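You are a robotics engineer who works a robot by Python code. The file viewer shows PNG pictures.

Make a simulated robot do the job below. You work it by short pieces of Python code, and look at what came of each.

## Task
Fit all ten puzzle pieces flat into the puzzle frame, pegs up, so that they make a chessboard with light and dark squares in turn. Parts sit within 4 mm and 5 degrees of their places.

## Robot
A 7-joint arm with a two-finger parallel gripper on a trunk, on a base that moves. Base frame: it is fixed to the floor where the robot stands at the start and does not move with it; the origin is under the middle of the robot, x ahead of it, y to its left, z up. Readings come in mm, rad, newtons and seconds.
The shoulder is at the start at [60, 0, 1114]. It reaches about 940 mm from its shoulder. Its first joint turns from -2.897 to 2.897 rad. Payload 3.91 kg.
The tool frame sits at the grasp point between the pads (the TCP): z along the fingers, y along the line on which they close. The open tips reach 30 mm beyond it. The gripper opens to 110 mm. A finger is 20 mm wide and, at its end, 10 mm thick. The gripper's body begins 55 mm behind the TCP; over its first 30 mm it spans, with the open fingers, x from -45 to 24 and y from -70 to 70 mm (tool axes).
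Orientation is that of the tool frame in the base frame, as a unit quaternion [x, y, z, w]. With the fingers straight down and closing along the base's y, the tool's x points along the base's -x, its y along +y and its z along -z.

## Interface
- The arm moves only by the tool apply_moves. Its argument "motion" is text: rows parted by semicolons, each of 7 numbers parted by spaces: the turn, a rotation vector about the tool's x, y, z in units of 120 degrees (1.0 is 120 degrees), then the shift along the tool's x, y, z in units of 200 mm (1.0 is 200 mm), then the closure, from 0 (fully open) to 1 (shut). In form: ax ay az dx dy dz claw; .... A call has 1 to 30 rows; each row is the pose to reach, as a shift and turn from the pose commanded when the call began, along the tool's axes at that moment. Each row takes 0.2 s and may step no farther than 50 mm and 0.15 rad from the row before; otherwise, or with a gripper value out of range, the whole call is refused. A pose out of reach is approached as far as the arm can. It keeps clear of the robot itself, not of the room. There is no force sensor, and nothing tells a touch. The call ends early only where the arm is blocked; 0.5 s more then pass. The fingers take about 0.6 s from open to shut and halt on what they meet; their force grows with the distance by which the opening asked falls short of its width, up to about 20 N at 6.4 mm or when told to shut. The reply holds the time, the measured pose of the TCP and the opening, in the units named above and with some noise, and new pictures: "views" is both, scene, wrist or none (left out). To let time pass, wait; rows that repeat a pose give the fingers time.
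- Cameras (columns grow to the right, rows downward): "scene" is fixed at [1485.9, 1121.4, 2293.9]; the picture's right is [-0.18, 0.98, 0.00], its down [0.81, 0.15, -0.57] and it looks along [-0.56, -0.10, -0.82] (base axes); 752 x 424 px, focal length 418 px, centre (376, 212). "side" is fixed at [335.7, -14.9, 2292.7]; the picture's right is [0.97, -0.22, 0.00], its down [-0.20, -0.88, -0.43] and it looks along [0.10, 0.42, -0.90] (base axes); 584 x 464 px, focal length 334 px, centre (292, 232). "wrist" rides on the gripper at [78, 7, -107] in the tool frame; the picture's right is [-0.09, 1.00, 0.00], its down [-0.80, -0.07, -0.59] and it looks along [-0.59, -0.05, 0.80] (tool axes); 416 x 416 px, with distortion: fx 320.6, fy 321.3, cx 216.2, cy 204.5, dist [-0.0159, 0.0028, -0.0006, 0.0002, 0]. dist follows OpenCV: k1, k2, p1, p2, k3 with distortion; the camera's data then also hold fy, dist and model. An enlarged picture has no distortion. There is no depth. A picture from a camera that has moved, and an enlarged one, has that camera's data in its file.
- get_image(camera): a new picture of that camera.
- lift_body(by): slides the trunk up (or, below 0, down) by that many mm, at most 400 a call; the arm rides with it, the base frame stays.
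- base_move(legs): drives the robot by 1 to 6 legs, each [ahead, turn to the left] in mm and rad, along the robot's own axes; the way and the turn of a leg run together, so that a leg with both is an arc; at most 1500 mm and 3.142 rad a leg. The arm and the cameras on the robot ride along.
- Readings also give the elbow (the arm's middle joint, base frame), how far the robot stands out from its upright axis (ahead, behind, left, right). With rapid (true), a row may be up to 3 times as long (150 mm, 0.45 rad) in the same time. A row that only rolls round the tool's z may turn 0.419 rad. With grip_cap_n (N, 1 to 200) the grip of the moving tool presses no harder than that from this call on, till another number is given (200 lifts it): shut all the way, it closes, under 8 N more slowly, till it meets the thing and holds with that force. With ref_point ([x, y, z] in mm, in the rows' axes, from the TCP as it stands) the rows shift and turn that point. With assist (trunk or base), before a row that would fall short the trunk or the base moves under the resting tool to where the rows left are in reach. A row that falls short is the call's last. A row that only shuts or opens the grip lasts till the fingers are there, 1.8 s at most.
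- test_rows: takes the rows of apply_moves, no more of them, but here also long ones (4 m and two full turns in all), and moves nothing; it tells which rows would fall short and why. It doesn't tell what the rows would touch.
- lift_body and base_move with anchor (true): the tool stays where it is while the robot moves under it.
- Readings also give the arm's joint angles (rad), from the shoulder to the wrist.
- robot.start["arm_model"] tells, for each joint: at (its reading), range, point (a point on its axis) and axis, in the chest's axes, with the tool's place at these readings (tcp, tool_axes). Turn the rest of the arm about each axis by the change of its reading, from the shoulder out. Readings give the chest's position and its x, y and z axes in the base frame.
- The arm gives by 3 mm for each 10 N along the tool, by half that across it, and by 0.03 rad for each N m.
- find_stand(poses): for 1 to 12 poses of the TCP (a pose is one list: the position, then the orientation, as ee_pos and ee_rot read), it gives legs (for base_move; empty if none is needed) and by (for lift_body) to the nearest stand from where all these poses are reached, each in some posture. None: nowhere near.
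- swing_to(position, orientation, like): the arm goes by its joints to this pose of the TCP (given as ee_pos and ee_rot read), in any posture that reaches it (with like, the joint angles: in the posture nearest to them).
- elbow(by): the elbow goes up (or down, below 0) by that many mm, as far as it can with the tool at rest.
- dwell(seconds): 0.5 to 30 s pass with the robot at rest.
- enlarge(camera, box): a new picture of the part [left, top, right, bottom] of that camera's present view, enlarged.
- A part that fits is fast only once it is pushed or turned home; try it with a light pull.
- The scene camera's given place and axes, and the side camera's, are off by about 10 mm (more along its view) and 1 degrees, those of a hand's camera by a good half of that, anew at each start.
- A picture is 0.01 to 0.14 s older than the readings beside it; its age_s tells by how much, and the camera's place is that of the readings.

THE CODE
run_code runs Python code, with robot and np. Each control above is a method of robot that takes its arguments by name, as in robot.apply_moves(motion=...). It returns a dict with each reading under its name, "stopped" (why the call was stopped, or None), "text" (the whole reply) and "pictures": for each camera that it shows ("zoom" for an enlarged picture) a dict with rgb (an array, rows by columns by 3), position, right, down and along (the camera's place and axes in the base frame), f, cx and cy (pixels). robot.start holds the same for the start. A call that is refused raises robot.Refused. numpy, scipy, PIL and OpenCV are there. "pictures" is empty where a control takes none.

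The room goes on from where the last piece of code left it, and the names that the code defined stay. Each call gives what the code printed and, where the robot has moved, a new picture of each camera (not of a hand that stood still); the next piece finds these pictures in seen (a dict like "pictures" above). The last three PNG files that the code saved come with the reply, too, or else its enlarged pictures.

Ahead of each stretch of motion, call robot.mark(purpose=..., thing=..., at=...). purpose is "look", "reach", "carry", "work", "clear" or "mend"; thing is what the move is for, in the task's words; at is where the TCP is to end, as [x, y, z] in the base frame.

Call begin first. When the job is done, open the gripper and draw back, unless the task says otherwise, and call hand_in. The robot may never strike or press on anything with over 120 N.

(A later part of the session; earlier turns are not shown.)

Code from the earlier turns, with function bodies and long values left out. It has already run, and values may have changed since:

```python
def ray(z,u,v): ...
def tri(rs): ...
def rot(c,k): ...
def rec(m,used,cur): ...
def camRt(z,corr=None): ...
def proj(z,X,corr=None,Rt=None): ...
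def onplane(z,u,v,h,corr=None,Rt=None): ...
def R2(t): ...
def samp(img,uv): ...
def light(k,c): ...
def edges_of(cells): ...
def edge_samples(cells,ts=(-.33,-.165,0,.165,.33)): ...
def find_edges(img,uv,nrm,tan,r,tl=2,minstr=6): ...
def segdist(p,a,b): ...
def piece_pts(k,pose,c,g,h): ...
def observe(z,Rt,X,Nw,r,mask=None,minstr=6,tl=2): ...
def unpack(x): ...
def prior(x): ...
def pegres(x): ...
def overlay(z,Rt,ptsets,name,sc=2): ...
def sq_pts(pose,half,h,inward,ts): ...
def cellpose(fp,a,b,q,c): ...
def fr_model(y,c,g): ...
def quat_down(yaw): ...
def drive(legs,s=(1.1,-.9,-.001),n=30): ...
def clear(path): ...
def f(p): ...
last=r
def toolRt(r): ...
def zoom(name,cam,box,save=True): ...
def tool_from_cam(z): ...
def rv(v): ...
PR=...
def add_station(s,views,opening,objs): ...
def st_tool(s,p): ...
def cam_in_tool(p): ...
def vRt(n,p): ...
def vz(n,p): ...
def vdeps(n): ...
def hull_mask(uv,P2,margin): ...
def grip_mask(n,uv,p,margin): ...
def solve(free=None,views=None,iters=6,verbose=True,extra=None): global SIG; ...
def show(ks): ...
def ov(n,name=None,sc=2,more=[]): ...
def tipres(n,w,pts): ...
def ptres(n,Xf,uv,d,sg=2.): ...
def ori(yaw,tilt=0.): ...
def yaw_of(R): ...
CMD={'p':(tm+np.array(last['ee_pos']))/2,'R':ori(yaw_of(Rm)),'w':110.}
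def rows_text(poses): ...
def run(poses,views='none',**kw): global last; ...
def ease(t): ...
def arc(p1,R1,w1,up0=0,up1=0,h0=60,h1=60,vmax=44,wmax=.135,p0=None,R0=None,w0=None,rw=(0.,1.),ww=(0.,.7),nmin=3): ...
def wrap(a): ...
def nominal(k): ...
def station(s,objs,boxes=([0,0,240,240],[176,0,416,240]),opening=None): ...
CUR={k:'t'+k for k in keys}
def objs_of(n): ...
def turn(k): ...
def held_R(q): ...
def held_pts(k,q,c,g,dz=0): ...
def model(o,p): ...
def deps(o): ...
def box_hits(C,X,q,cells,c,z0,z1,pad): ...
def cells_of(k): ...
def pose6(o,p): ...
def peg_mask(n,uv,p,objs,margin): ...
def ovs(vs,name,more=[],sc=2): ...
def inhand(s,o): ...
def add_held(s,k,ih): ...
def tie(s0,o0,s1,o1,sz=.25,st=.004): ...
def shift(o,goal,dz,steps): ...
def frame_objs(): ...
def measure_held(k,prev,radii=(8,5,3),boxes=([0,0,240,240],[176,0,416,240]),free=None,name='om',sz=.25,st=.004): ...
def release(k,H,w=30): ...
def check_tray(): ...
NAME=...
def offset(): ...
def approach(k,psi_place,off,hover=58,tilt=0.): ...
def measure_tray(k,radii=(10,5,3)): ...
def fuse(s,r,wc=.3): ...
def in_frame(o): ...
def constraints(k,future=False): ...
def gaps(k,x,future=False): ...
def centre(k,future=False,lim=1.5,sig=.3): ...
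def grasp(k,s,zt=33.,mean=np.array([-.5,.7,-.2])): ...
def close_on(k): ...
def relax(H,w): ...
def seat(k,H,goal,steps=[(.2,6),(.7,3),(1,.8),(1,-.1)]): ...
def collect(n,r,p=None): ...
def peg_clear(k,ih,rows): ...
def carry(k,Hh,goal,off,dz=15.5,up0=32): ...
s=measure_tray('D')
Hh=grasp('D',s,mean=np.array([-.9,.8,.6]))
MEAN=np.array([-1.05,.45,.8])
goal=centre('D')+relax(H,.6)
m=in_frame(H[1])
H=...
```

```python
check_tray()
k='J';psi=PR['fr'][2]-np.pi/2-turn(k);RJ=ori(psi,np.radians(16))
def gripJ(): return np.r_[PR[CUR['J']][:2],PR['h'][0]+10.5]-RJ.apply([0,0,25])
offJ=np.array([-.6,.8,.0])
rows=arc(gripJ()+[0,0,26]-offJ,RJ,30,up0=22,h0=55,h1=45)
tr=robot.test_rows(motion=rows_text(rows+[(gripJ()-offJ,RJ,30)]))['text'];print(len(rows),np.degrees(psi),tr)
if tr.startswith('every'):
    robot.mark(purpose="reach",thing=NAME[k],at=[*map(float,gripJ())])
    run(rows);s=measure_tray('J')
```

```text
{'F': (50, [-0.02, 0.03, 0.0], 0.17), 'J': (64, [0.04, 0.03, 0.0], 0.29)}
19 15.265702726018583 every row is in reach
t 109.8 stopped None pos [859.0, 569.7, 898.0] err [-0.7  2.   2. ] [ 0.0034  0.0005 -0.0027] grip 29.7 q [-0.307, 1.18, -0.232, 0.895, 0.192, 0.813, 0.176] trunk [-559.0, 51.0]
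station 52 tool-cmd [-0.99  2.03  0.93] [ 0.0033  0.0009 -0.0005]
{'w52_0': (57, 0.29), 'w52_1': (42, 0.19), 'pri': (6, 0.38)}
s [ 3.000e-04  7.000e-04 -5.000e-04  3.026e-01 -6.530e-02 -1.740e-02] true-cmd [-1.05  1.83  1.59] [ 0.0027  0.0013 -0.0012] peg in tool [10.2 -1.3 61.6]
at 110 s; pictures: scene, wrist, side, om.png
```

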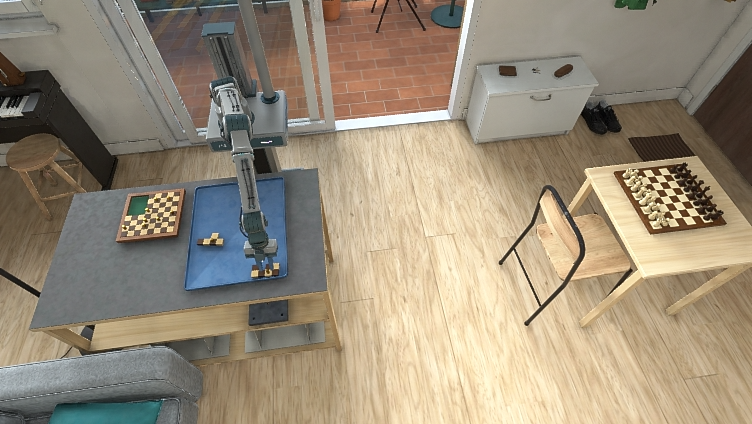

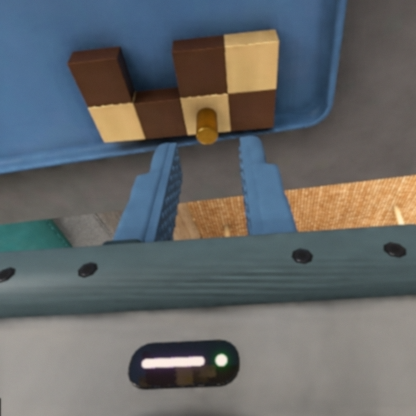

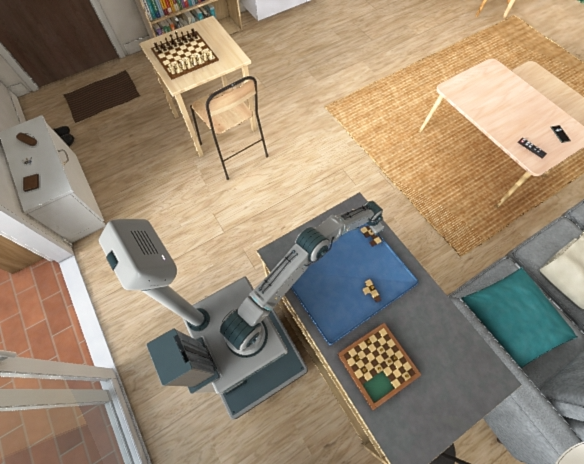

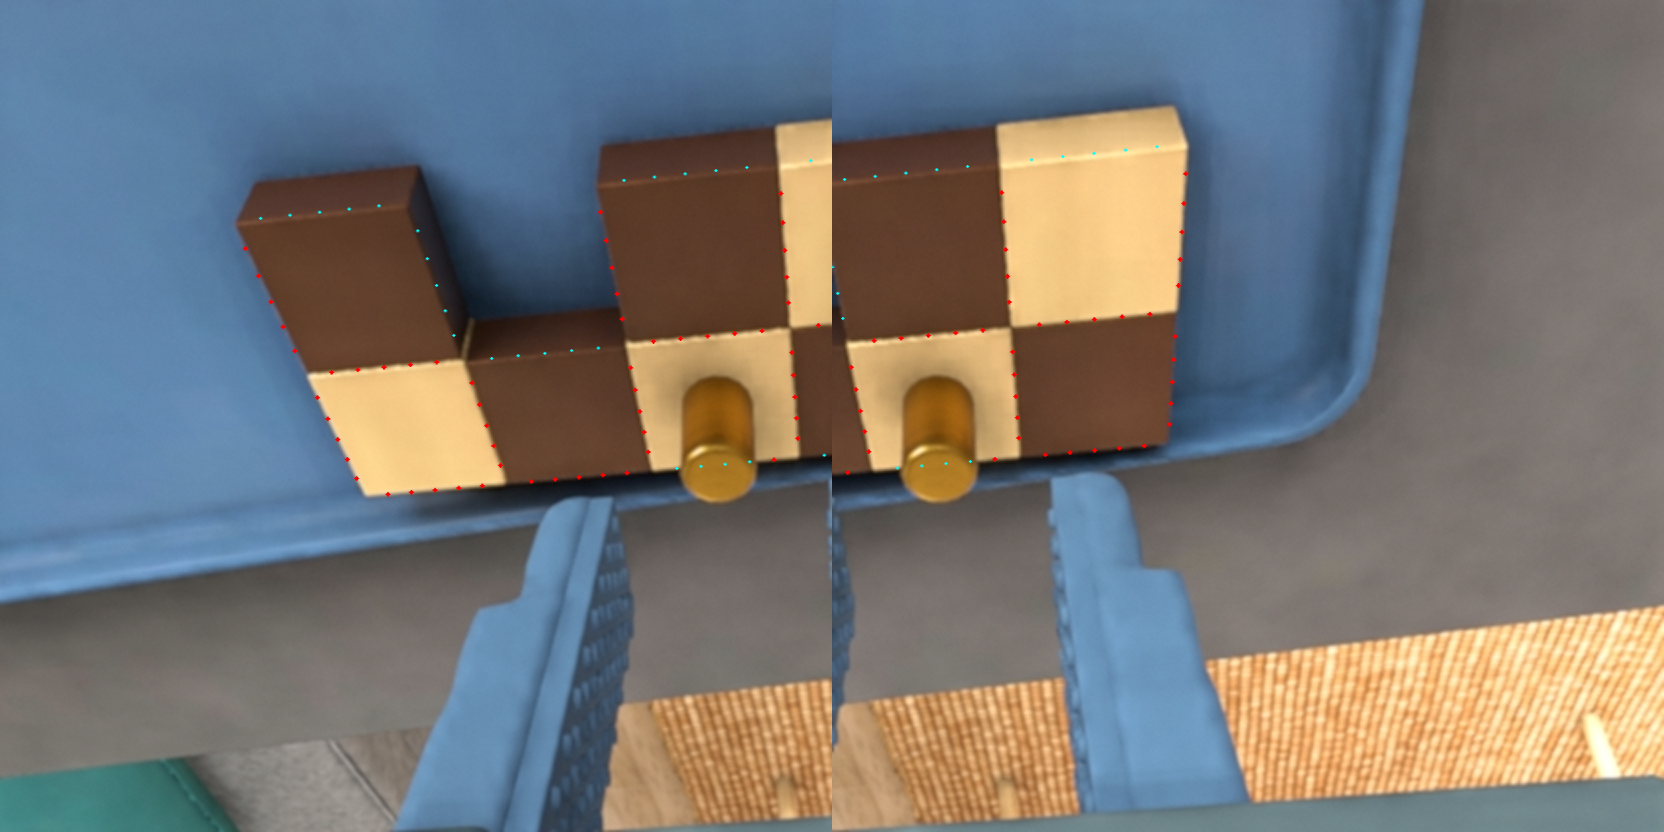

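```python
R_,t_=st_tool(s,PR);off=.5*(t_-CMD['p'])+.5*np.array([-.8,.9,.5])
p0=CMD['p'];d=gripJ()-off-p0
run([(p0+d*np.array([fl,fl,fz]),CMD['R'],30) for fl,fz in[(.8,.2),(1,.55),(1,.87),(1,1)]])
Hh=close_on('J')
print(centre('J'),gaps('J',centre('J')))
MEAN=np.array([-1.,.5,.8])
if 8<last['grip_width']<14:
    carry('J',Hh,np.array([.3,1.2,0]),MEAN,dz=14.5)
    H=measure_held('J',Hh);print(gaps('J',in_frame(H[1])))
```

```text
t 110.9 stopped None pos [858.3, 569.6, 870.1] err [-1.8  2.4  1. ] [ 0.0034  0.0005 -0.0027] grip 29.7 q [-0.302, 1.225, -0.227, 0.883, 0.194, 0.778, 0.178] trunk [-559.0, 51.0]
t 111.5 stopped None pos [858.4, 569.9, 870.1] err [-1.7  2.7  1. ] [ 0.0034  0.0005 -0.0027] grip 10.7 q [-0.304, 1.227, -0.227, 0.881, 0.194, 0.778, 0.178] trunk [-559.0, 51.0]
station 53 tool-cmd [0.38 1.04 1.74] [ 0.0013  0.0029 -0.0022]
{'w53_0': (40, 0.63), 'w53_1': (26, 0.26), 'pri': (9, 0.28)}
moved by grip [-0.294  0.711  0.001] in hand [ 2.9  -0.08 34.48]
[ 0.22533414  0.81880015 -0.14999215] {'wall-u': 0.73, 'wall-v': 1.26, 'D+u': 1.62, 'I+u': 0.69}
21 every row is in reach peg clearance 25.8
t 116.1 stopped None pos [685.6, -94.5, 888.5] err [-2.4  1.  -0.9] [0.0003 0.0015 0.0019] grip 10.7 q [0.417, 0.88, -0.541, 1.738, 0.496, 0.447, 0.384] trunk [-559.0, 51.0]
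station 54 tool-cmd [-1.6  -0.47 -0.74] [0.0004 0.0024 0.0042]
{'w54_0': (89, 0.25), 'w54_1': (89, 0.22), 'x': (3, 0.19), 'pri': (12, 0.26)}
local [ 0.18  1.85  0.46 12.41 -0.03  0.22]
du dv dyaw dz tilt [ 0.19  1.87  0.46 12.46 -0.03  0.21] in hand [ 3.   -0.09 34.2 ] s [-8.000e-04  1.000e-04 -6.000e-04  2.742e-01  9.494e-01  4.281e-01]
true-cmd [-1.32  0.96 -1.36] [0.0006 0.0014 0.0039]
{'wall-u': 0.42, 'wall-v': 1.88, 'D+u': 1.96, 'I+u': 0.67}
at 116 s; pictures: scene, wrist, side, om.png
```

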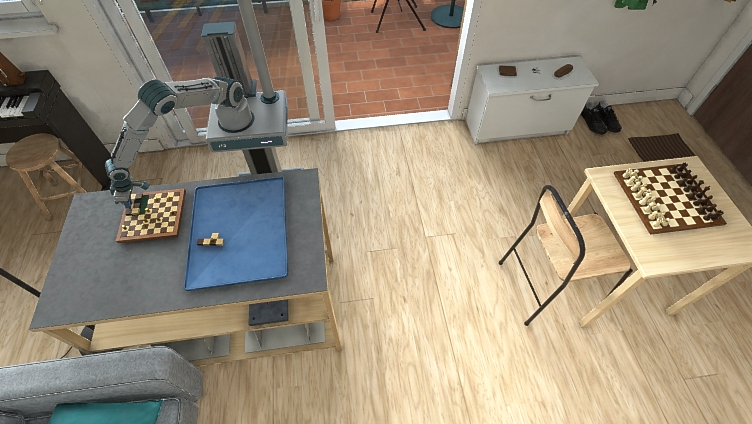

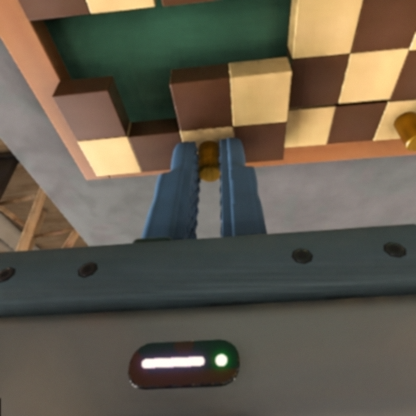

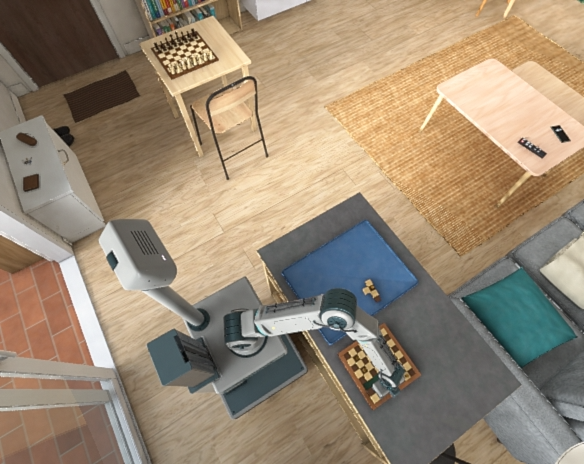

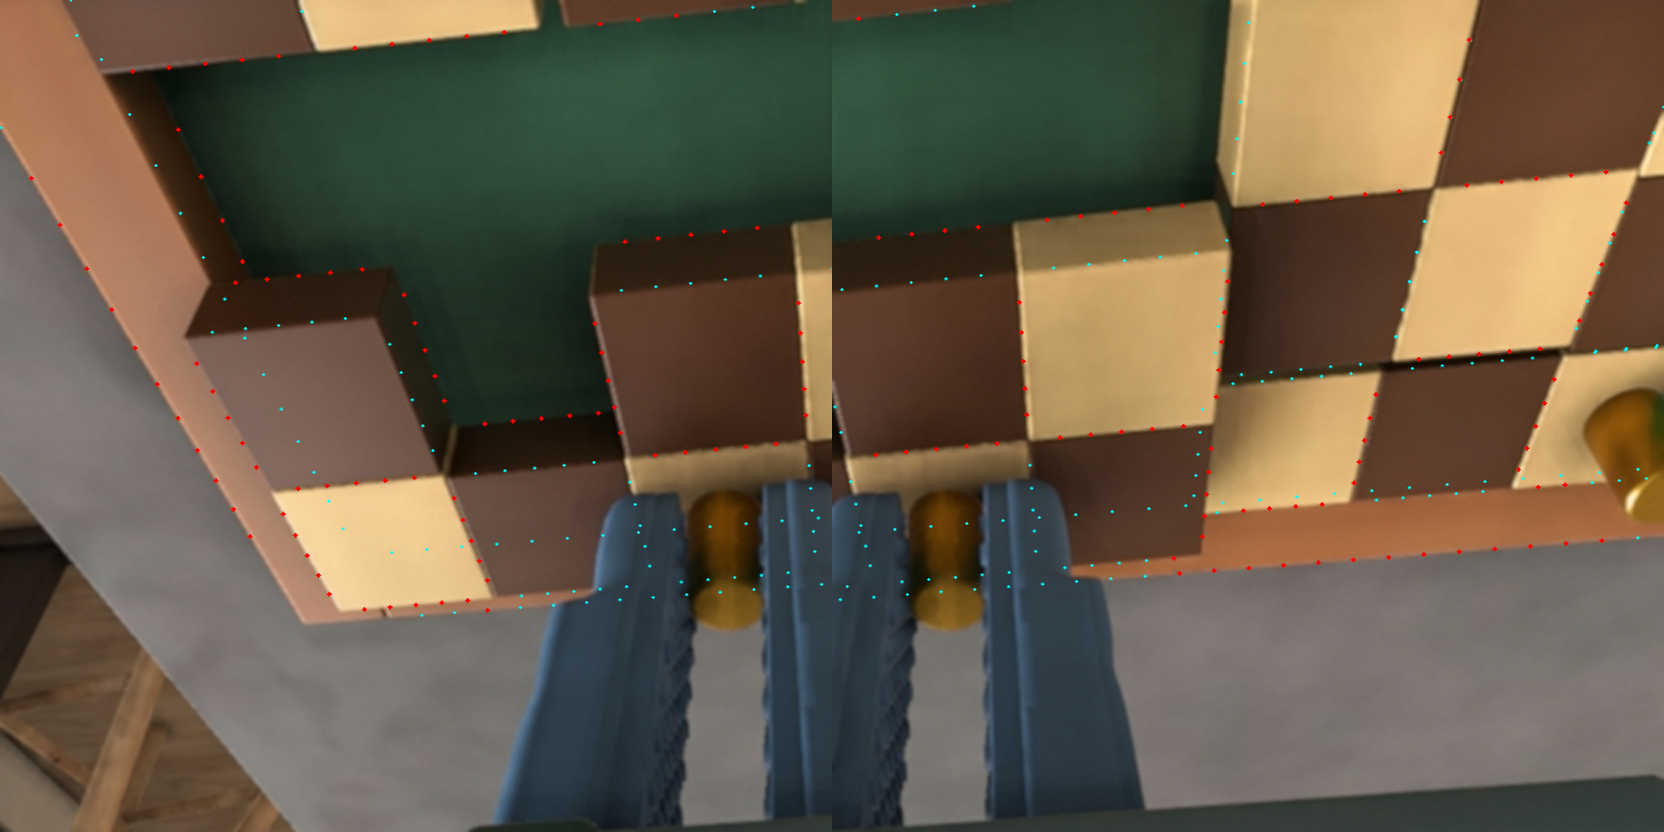

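```python
goal=np.array([.15,1.2,0.])+relax(H,.5);print(goal)
r=run(shift(H[1],goal,0,[(1,11.6),(1,10.3),(1,8.3)]))
H=measure_held('J',H,sz=.1);m=in_frame(H[1]);print(gaps('J',m))
```

```text
[0.06984075 1.46628674 0.0820211 ]
t 117.0 stopped None pos [687.6, -96.0, 885.8] err [-0.4 -0.1  0.5] [ 0.0023 -0.001  -0.0011] grip 10.7 q [0.417, 0.887, -0.541, 1.735, 0.499, 0.445, 0.391] trunk [-559.0, 51.0]
station 55 tool-cmd [-1.29  0.46  0.9 ] [0.0008 0.0012 0.0022]
{'w55_0': (92, 0.23), 'w55_1': (91, 0.14), 'x': (3, 0.15), 'pri': (12, 0.13)}
local [ 0.28  1.48 -0.02 10.21 -0.02  0.11]
du dv dyaw dz tilt [ 2.800e-01  1.470e+00 -1.000e-02  1.023e+01 -2.000e-02  1.000e-01] in hand [ 3.04 -0.1  33.98] s [ 2.000e-04  1.000e-04 -1.300e-03  8.618e-01 -1.165e-01 -1.711e-01]
true-cmd [-1.06  0.86  0.55] [0.0015 0.0007 0.0017]
{'wall-u': 0.82, 'wall-v': 2.01, 'D+u': 1.7, 'I+u': 0.68}
at 117 s; pictures: scene, wrist, side, om.png
```

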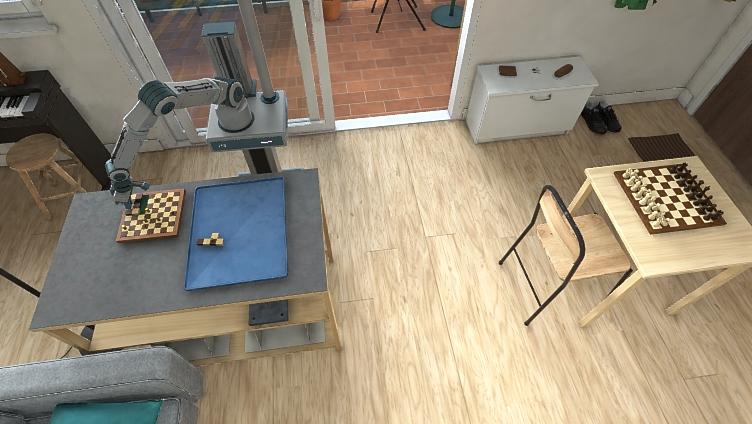

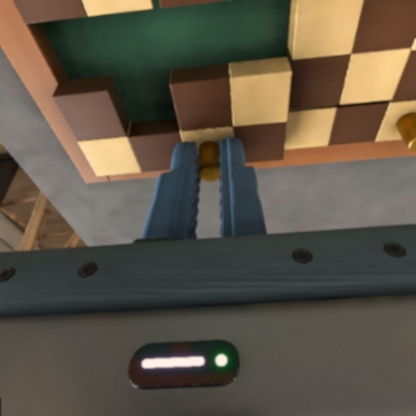

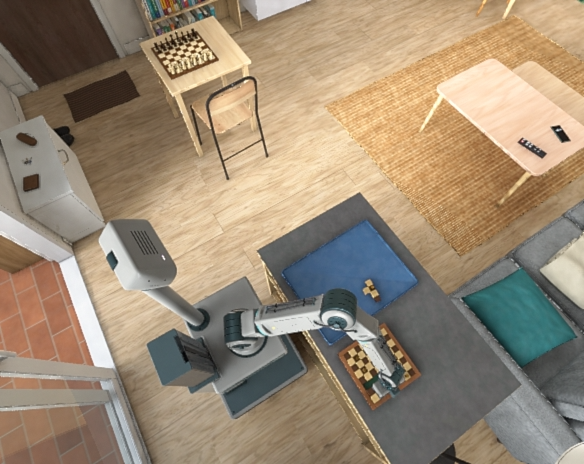

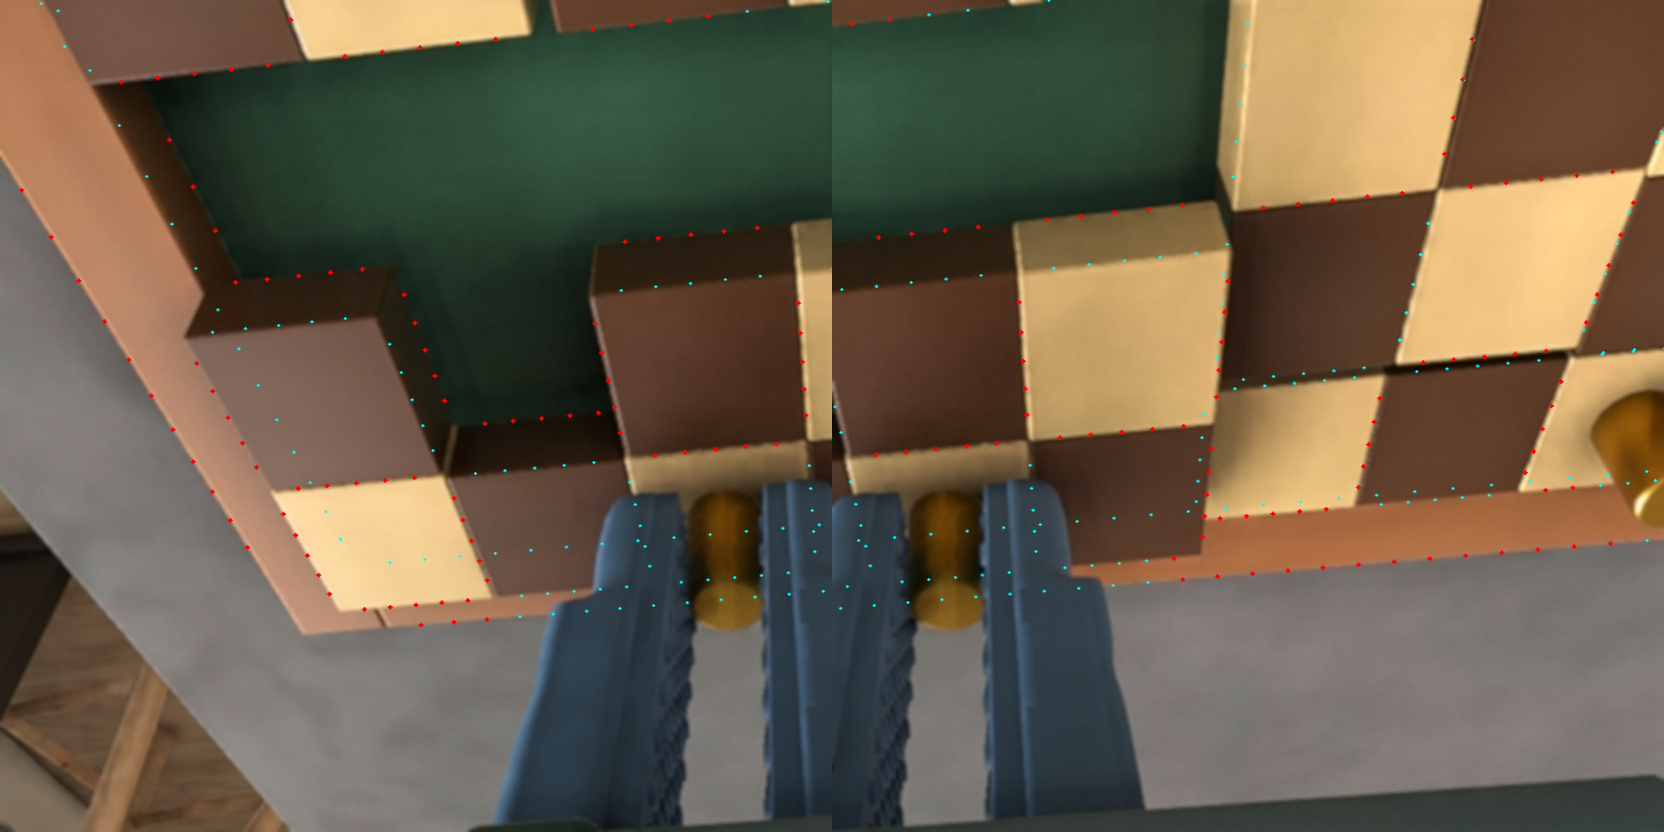

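```python
r=run(shift(H[1],(.35,1.0,0.),0,[(.5,8.3),(1,5.8)]))
H=measure_held('J',H,sz=.1);m=in_frame(H[1]);print(gaps('J',m))
if m[3]<7.6 and np.abs(m[4:]).max()<.8:
    H=seat('J',H,np.array([.35,-.5,0.]),[(.7,3.2),(1,1.),(1,-.1)])
```

```text
t 117.8 stopped None pos [688.0, -95.6, 881.5] err [-0.2  0.7  0.6] [ 0.0023 -0.001  -0.0014] grip 10.7 q [0.421, 0.895, -0.536, 1.731, 0.503, 0.44, 0.391] trunk [-559.0, 51.0]
station 56 tool-cmd [-1.33 -0.09  0.49] [0.0012 0.0013 0.0018]
{'w56_0': (87, 0.24), 'w56_1': (86, 0.14), 'x': (3, 0.19), 'pri': (12, 0.07)}
local [ 0.67  1.08 -0.04  6.03  0.02  0.1 ]
du dv dyaw dz tilt [ 0.67  1.08 -0.03  6.05  0.08  0.09] in hand [ 3.1  -0.11 33.84] s [ 1.000e-04 -1.000e-04 -1.200e-03  4.210e-01 -3.600e-02 -2.886e-01]
true-cmd [-0.74  0.92  0.76] [0.0015 0.0006 0.0013]
{'wall-u': 1.21, 'wall-v': 1.61, 'D+u': 1.3, 'I+u': 0.28}
t 118.6 stopped None pos [686.4, -95.9, 874.9] err [-2.   2.   0.2] [ 0.0023 -0.001  -0.0019] grip 10.7 q [0.429, 0.908, -0.529, 1.726, 0.506, 0.431, 0.387] trunk [-559.0, 51.0]
station 57 tool-cmd [-1.11  0.43  0.56] [0.001  0.0013 0.0022]
{'w57_0': (86, 0.24), 'w57_1': (87, 0.17), 'x': (3, 0.15), 'pri': (12, 0.12)}
local [ 0.45 -0.16  0.04 -0.14  0.11  0.04]
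du dv dyaw dz tilt [ 0.45 -0.16  0.05 -0.13  0.15  0.04] in hand [ 3.09 -0.06 33.92] s [-1.000e-04 -0.000e+00 -7.000e-04 -5.861e-01  7.603e-01 -2.574e-01]
true-cmd [-0.88  1.3   0.71] [0.0016 0.0003 0.0009]
{'wall-u': 0.96, 'wall-v': 0.33, 'D+u': 1.58, 'I+u': 0.5}
t 119.2 stopped None pos [686.5, -96.0, 874.8] err [-1.9  1.9  0.1] [ 0.0023 -0.001  -0.0019] grip 29.7 q [0.429, 0.909, -0.529, 1.724, 0.506, 0.431, 0.387] trunk [-559.0, 51.0]
station 58 tool-cmd [-1.09  0.42  0.39] [0.0008 0.0013 0.0025]
{'w58_0': (64, 0.29), 'w58_1': (80, 0.15), 'pri': (6, 0.35)}
solve s 4.6
I [ 0.44 -0.56 -0.02 -0.  ]
H [ 0.33 -0.79  0.17 -0.  ]
E [ 0.05 -0.14 -0.15 -0.  ]
G [ 0.08  0.4  -0.01 -0.  ]
C [-0.27  0.59  0.   -0.  ]
B [-0.58  0.46 -0.04 -0.  ]
A [ 1.08  0.36 -0.03 -0.  ]
D [ 1.36  0.34  0.17 -0.  ]
J [ 0.55 -0.26  0.12 -0.  ]
true-cmd [-0.78  1.16  0.5 ] [0.0012 0.0003 0.0008]
at 119 s; pictures: scene, wrist, side, om.png
```

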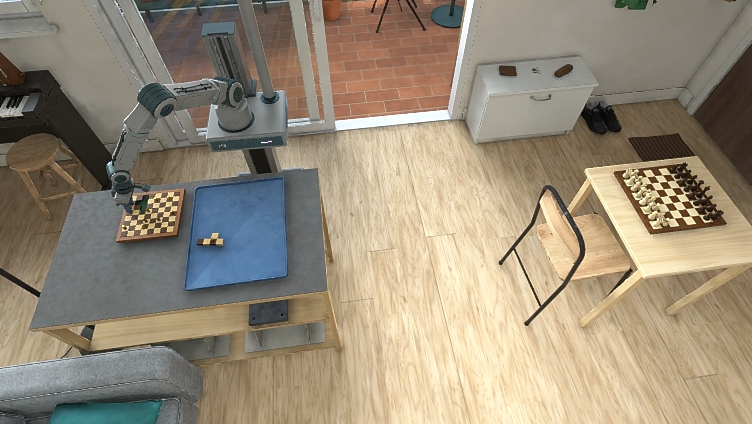

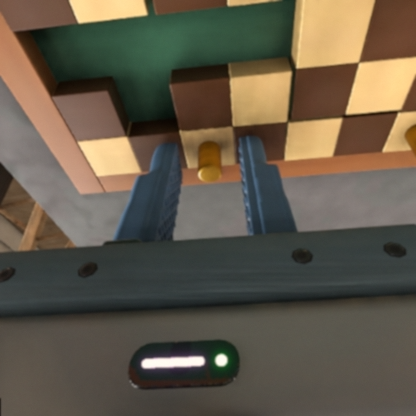

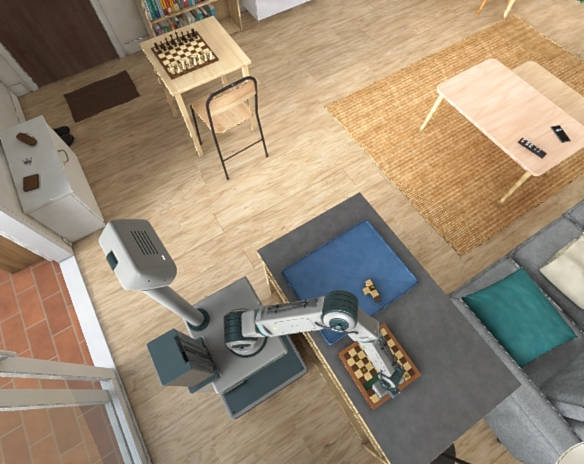

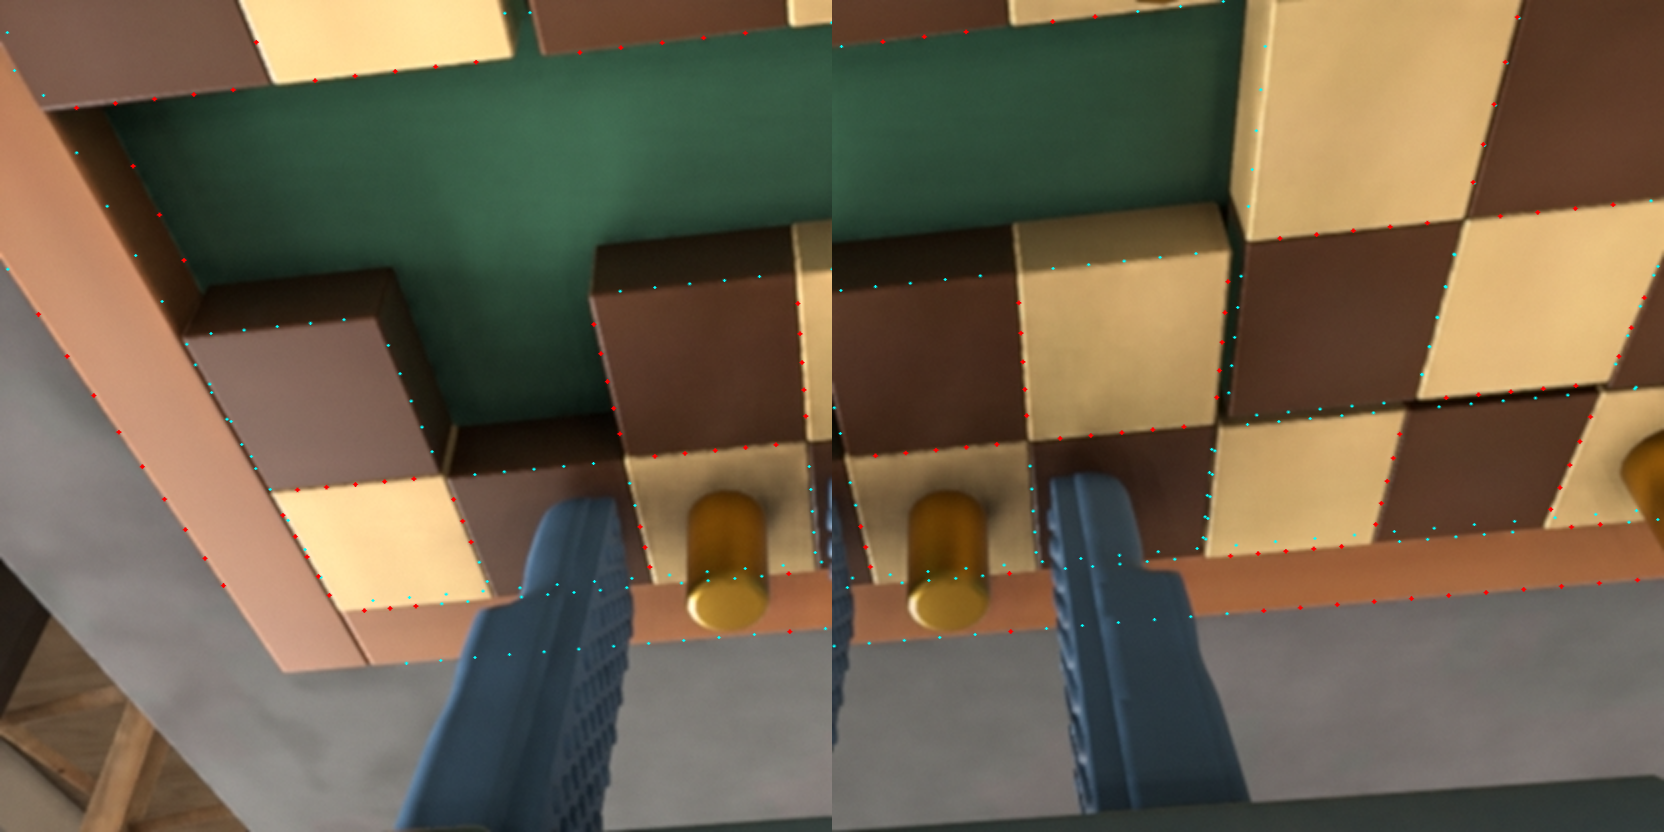

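```python
check_tray()
approach('F',0,np.array([-.8,.9,.3]))
s=measure_tray('F')
```

```text
{'F': (50, [-0.02, 0.04, 0.0], 0.17)}
15 -79.49818258625697 every row is in reach
t 122.7 stopped None pos [776.0, 303.3, 893.4] err [ 0.4 -0.5 -0.2] [-0.0003  0.0028  0.0052] grip 29.7 q [-0.209, 0.949, -0.55, 1.531, 0.607, 0.84, 1.122] trunk [-559.0, 51.0]
station 59 tool-cmd [-0.45  0.09  0.61] [-0.0002  0.0034  0.0039]
{'w59_0': (61, 0.23), 'w59_1': (53, 0.32), 'pri': (6, 0.24)}
s [-2.000e-04 -4.000e-04  1.000e-04  3.303e-01  3.290e-01  7.500e-02] true-cmd [ 0.43  0.03 -0.02] [-0.0006  0.0028  0.0045] peg in tool [ 1.06 -0.92 57.68]
at 123 s; pictures: scene, wrist, side, om.png
```

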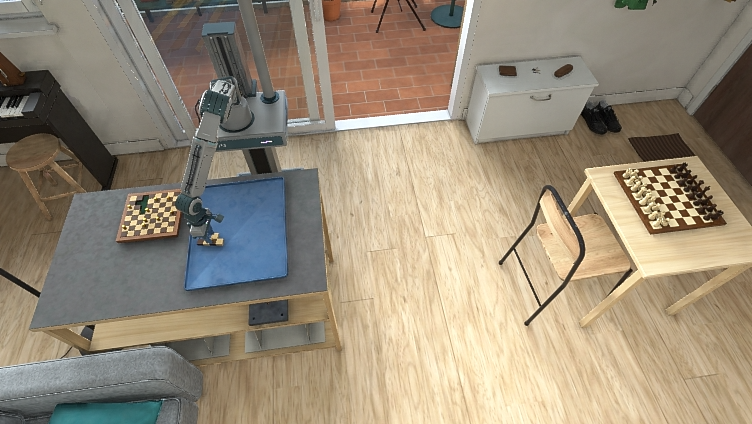

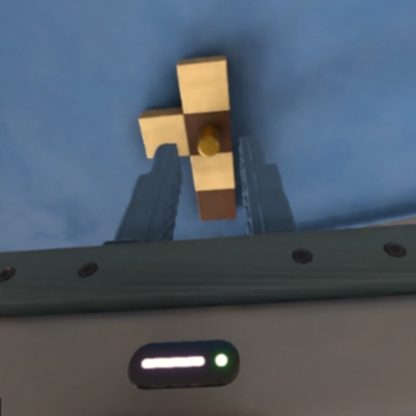

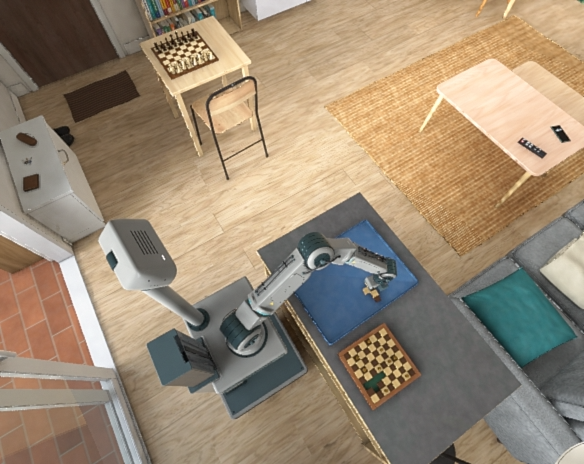

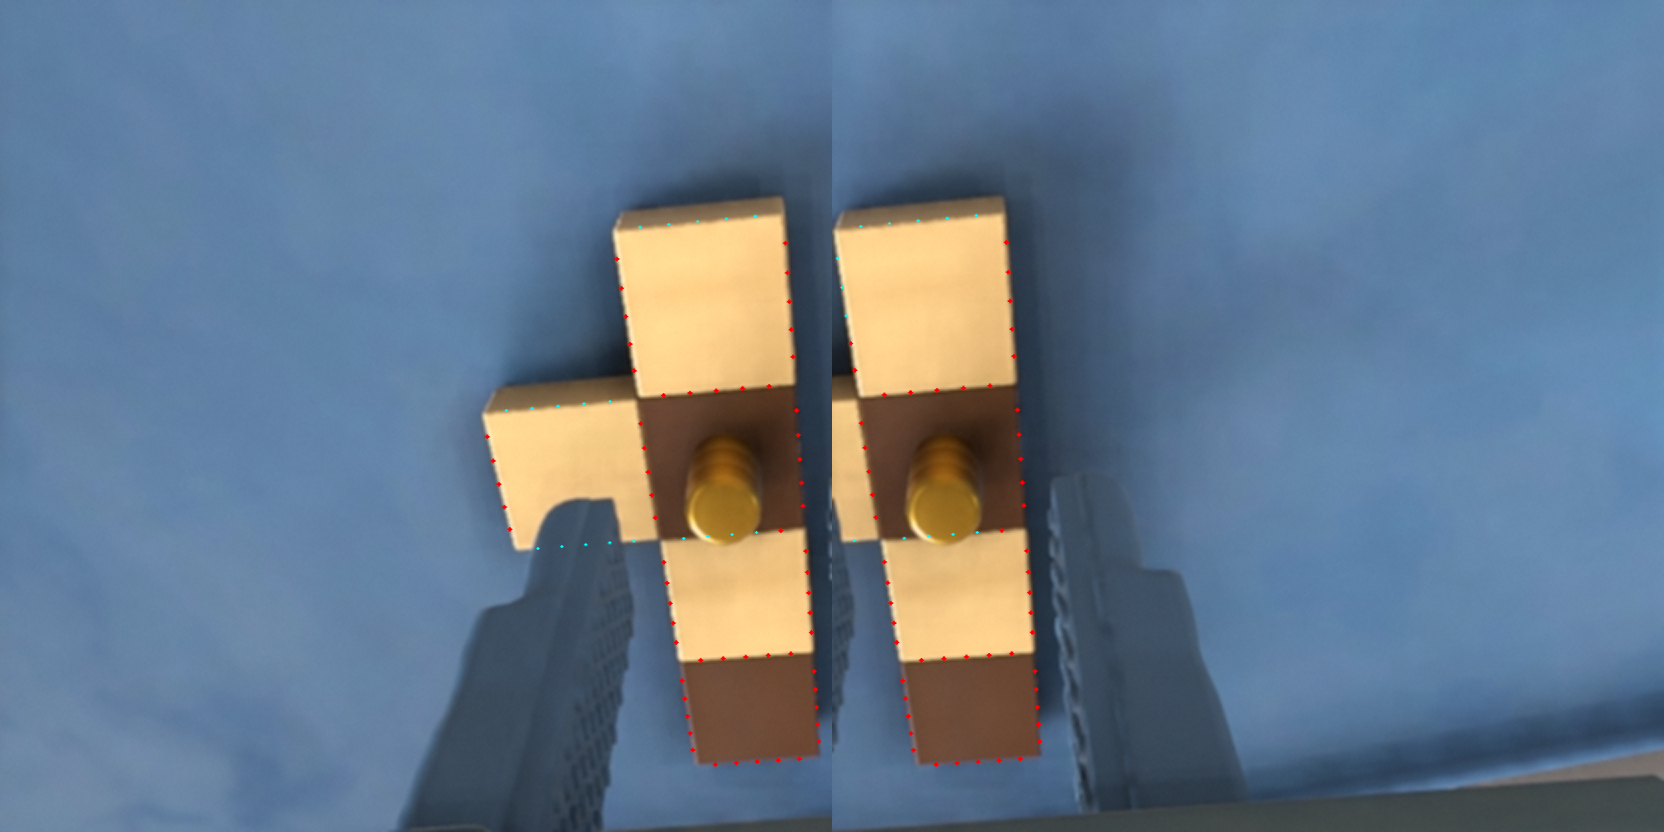

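```python
Hh=grasp('F',s,mean=np.array([-.8,.8,.4]))
print(centre('F'),gaps('F',centre('F')))
MEAN=np.array([-1.,.7,.8])
if 8<last['grip_width']<14:
    carry('F',Hh,centre('F'),MEAN,dz=14.3)
    H=measure_held('F',Hh);print(gaps('F',in_frame(H[1])),centre('F'))
```

```text
t 123.8 stopped None pos [774.4, 305.8, 870.0] err [-0.7  1.6  1.3] [-0.0003  0.0028  0.0008] grip 29.7 q [-0.197, 0.988, -0.527, 1.531, 0.627, 0.799, 1.112] trunk [-559.0, 51.0]
t 124.4 stopped None pos [774.3, 306.1, 870.0] err [-0.8  1.9  1.3] [0.0013 0.0015 0.0052] grip 10.9 q [-0.197, 0.988, -0.527, 1.531, 0.627, 0.799, 1.112] trunk [-559.0, 51.0]
station 60 tool-cmd [-0.45  0.53 -0.04] [0.001  0.002  0.0031]
{'w60_0': (21, 0.31), 'w60_1': (12, 0.23), 'pri': (9, 0.14)}
moved by grip [-0.424  0.572 -0.003] in hand [-0.31 -0.18 33.44]
[ 0.45776721 -0.0009276   0.07923116] {'B+v': 0.97, 'J+u': 0.52, 'J-u': 0.52, 'J-v': 0.8, 'wall-u': 0.98, 'D+v': 0.74, 'D+u': 1.48}
18 every row is in reach peg clearance 8.4
t 128.5 stopped None pos [648.5, -61.9, 889.8] err [-0.7 -0.3  0.9] [-0.0003  0.002  -0.007 ] grip 10.9 q [0.745, 0.777, -0.154, 1.772, 0.19, 0.609, -1.018] trunk [-559.0, 51.0]
station 61 tool-cmd [-0.64  0.53  0.57] [ 0.0011  0.0015 -0.0054]
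{'w61_0': (69, 0.26), 'w61_1': (97, 0.11), 'x': (3, 0.24), 'pri': (12, 0.16)}
local [-0.06 -0.3  -0.31 13.9   0.1   0.  ]
du dv dyaw dz tilt [-0.1  -0.27 -0.31 13.98  0.1   0.  ] in hand [-4.000e-02 -2.000e-02  3.328e+01] s [-3.000e-04  1.000e-04 -9.000e-04  3.556e-01  3.139e-01  4.378e-01]
true-cmd [-1.09  0.12  0.33] [ 0.0006  0.0019 -0.0053]
{'B+v': 1.1, 'J+u': 1.15, 'J-u': -0.29, 'J-v': 0.07, 'wall-u': 0.38, 'D+v': 1.11, 'D+u': 1.95} [0.45015101 0.02242394 0.06672588]
at 128 s; pictures: scene, wrist, side, om.png
```

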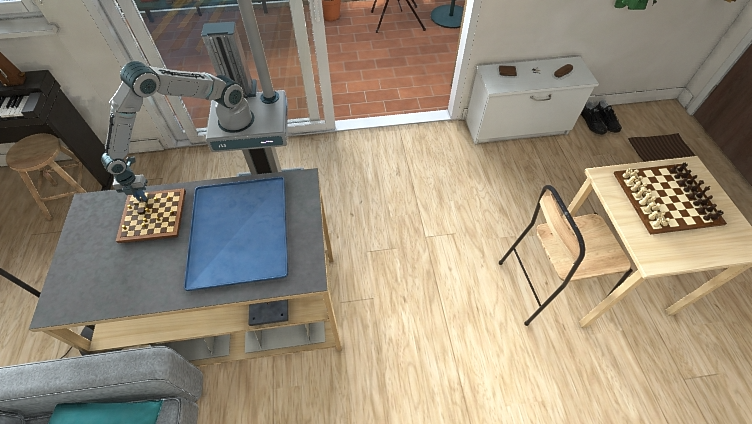

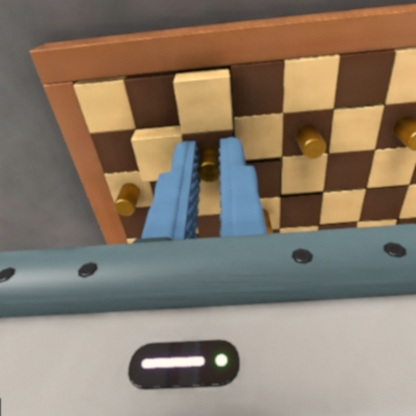

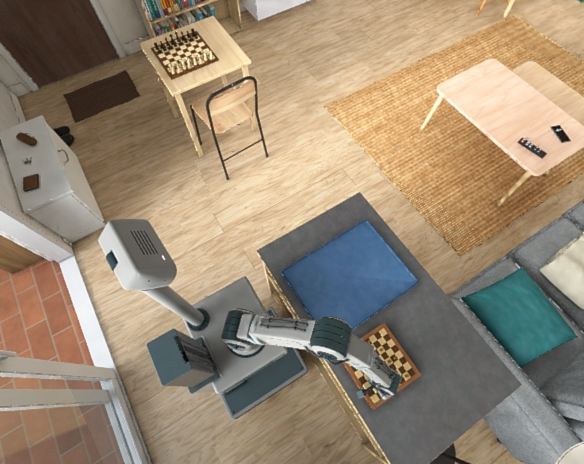

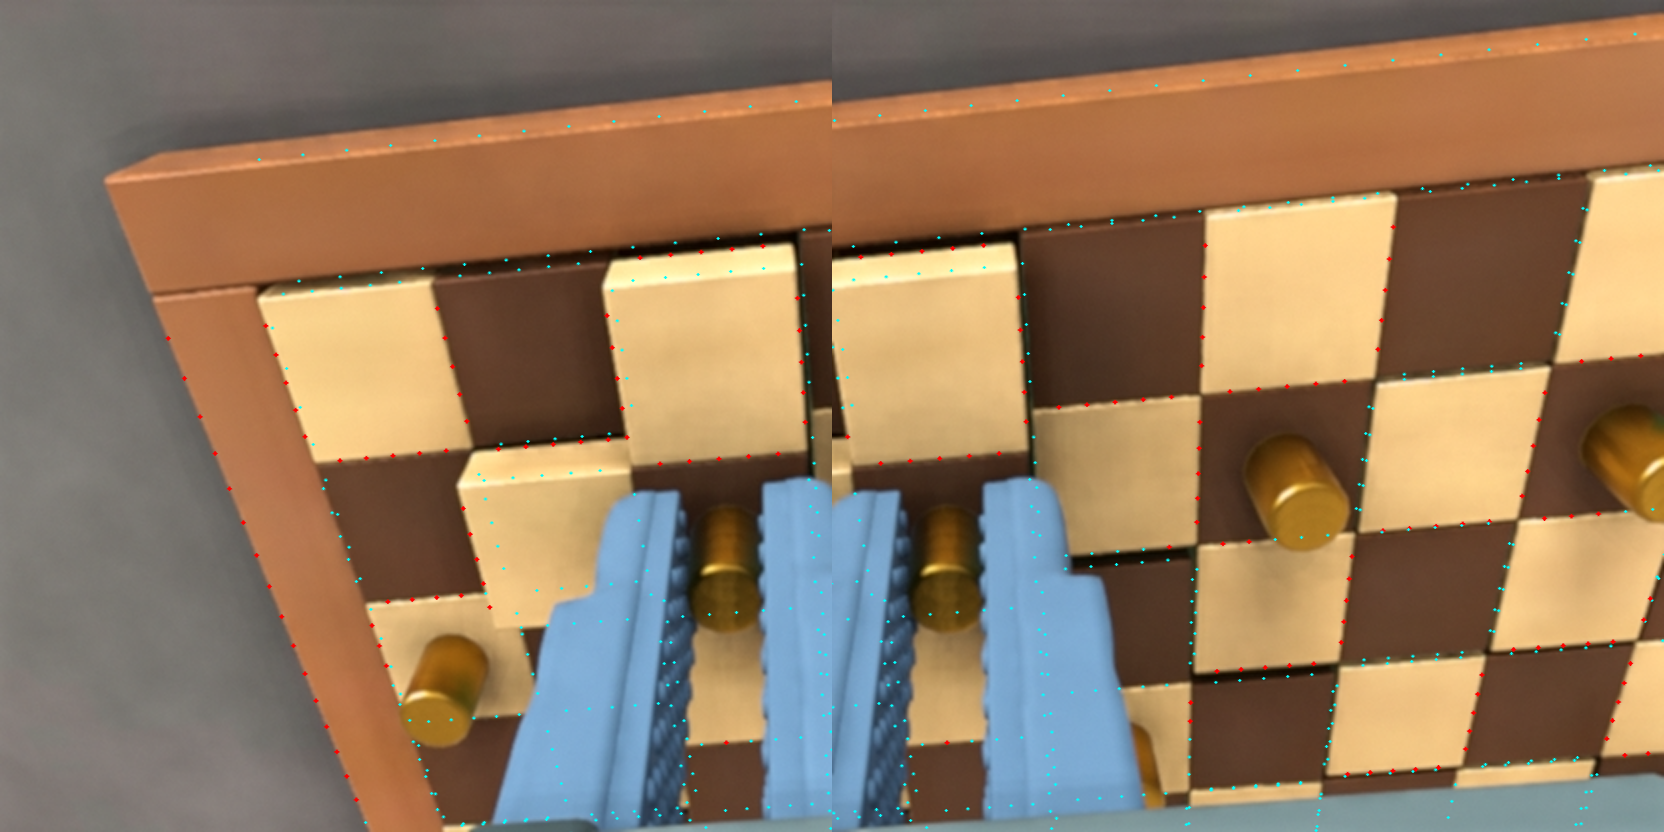

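```python
goal=centre('F')+relax(H,.7);print(goal)
r=run(shift(H[1],goal,0,[(.8,13.),(1,12.2),(1,11.9)]))
H=measure_held('F',H,sz=.1);print(gaps('F',in_frame(H[1])),centre('F'))
```

```text
[ 0.26545241 -0.34777563 -0.18425882]
t 129.3 stopped None pos [647.8, -59.9, 886.8] err [-1.7  1.7 -0.1] [0.002  0.0003 0.001 ] grip 10.9 q [0.747, 0.778, -0.15, 1.773, 0.188, 0.606, -1.023] trunk [-559.0, 51.0]
station 62 tool-cmd [-1.8   1.57  0.41] [0.002  0.0009 0.0016]
{'w62_0': (59, 0.16), 'w62_1': (89, 0.16), 'x': (3, 0.08), 'pri': (12, 0.17)}
local [ 1.000e-02  7.100e-01  1.400e-01  1.202e+01  9.000e-02 -8.000e-02]
du dv dyaw dz tilt [-1.000e-02  7.200e-01  1.600e-01  1.206e+01  9.000e-02 -7.000e-02] in hand [ 2.000e-02 -3.000e-02  3.321e+01] s [ 8.000e-04  3.000e-04 -0.000e+00  1.213e-01 -5.584e-01 -3.371e-01]
true-cmd [-1.67  1.08  0.43] [0.0011 0.0007 0.0013]
{'B+v': 0.23, 'J+u': 0.93, 'J-u': 0.09, 'J-v': 1.48, 'wall-u': 0.5, 'D+v': 0.01, 'D+u': 1.97} [0.45324814 0.03434559 0.06092355]
at 129 s; pictures: scene, wrist, side, om.png
```

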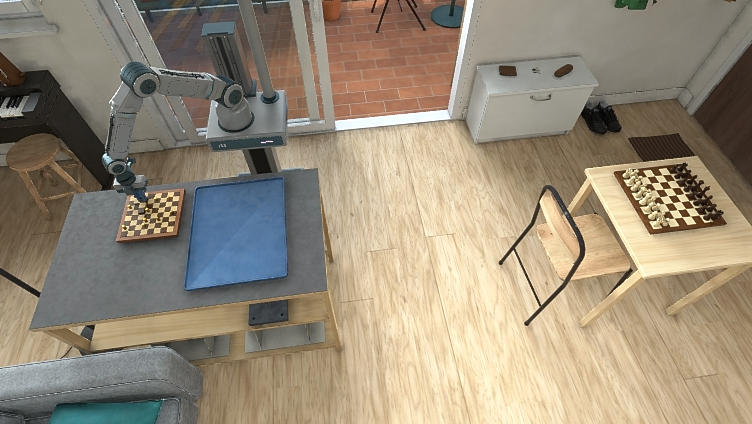

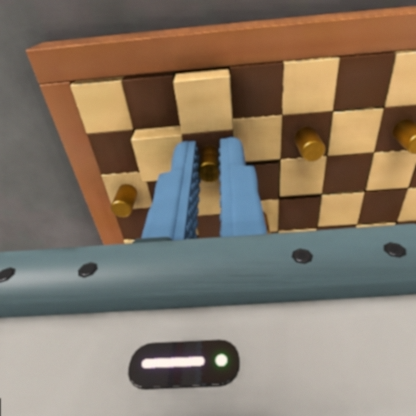

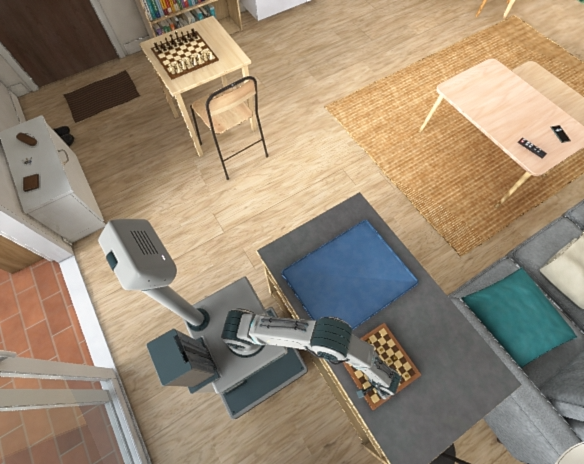

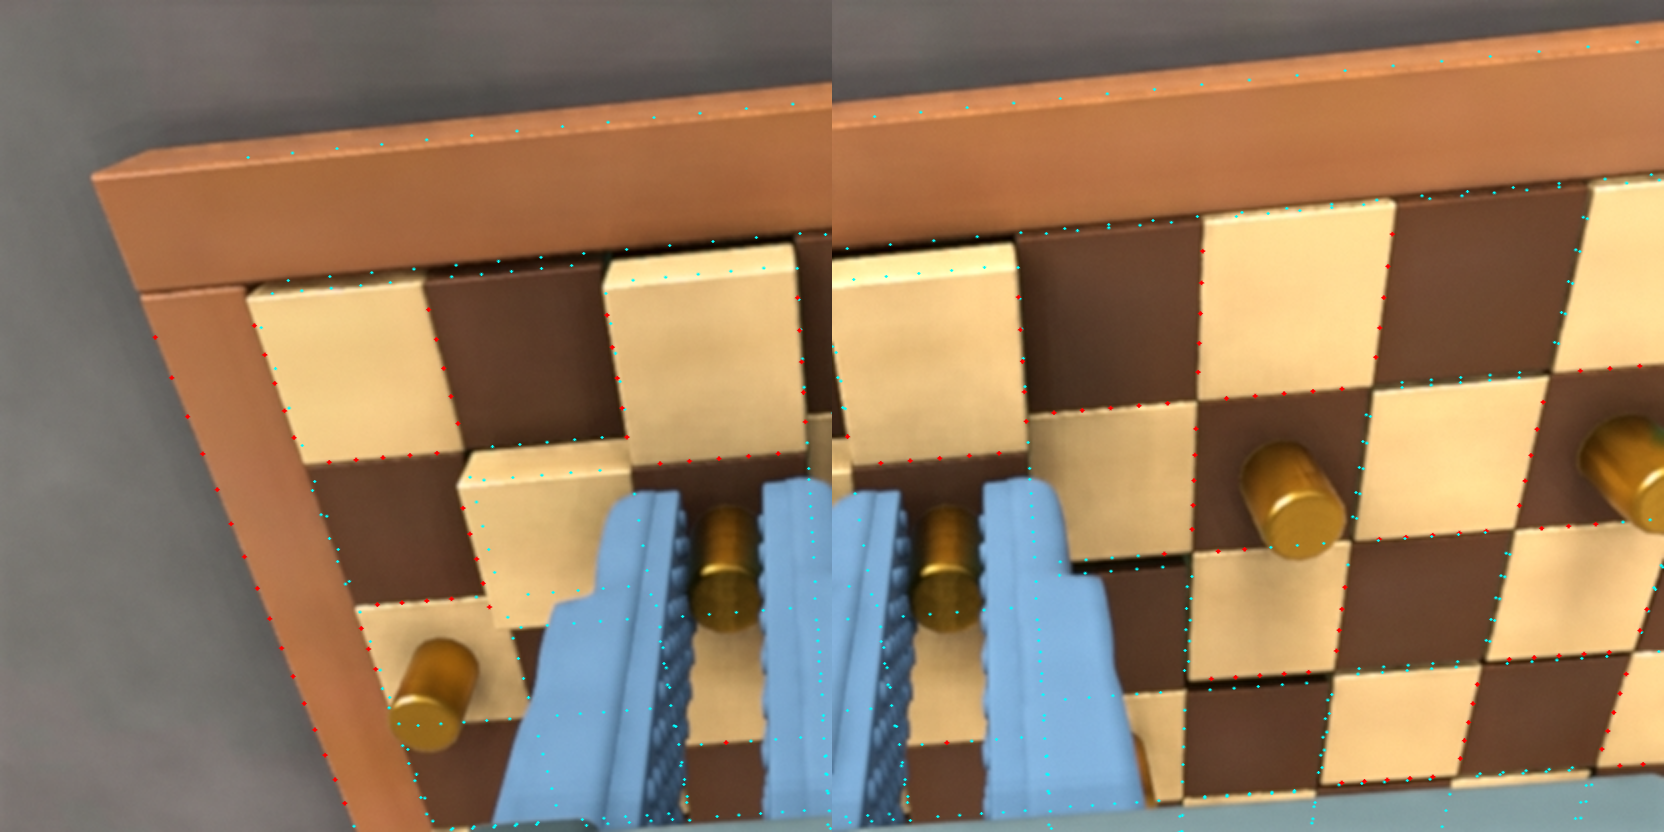

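```python
goal=centre('F')+relax(H,.5);print(goal)
r=run(shift(H[1],goal,0,[(1,11.8),(1,8.8)]))
H=measure_held('F',H,sz=.1);m=in_frame(H[1]);print(gaps('F',m))
```

```text
[0.19187862 0.31705035 0.07006235]
t 130.1 stopped None pos [648.5, -61.0, 884.0] err [-1.3  0.9  0.4] [0.002  0.0003 0.0026] grip 10.9 q [0.747, 0.787, -0.148, 1.768, 0.188, 0.602, -1.023] trunk [-559.0, 51.0]
station 63 tool-cmd [0.48 2.13 0.22] [0.002  0.0015 0.0048]
{'w63_0': (60, 0.19), 'w63_1': (88, 0.18), 'x': (3, 0.04), 'pri': (12, 0.1)}
local [ 1.21  0.3   0.17  9.05  0.14 -0.05]
du dv dyaw dz tilt [ 1.21  0.31  0.19  9.06  0.12 -0.04] in hand [ 4.000e-02 -1.000e-02  3.318e+01] s [-2.000e-04  4.000e-04  1.300e-03 -1.291e-01  4.590e-02 -2.900e-01]
true-cmd [-0.66  1.33  0.65] [0.002  0.0014 0.0024]
{'B+v': 0.64, 'J+u': -0.27, 'J-u': 1.28, 'J-v': 1.03, 'wall-u': 1.71, 'D+v': 0.39, 'D+u': 0.74}
at 130 s; pictures: scene, wrist, side, om.png
```

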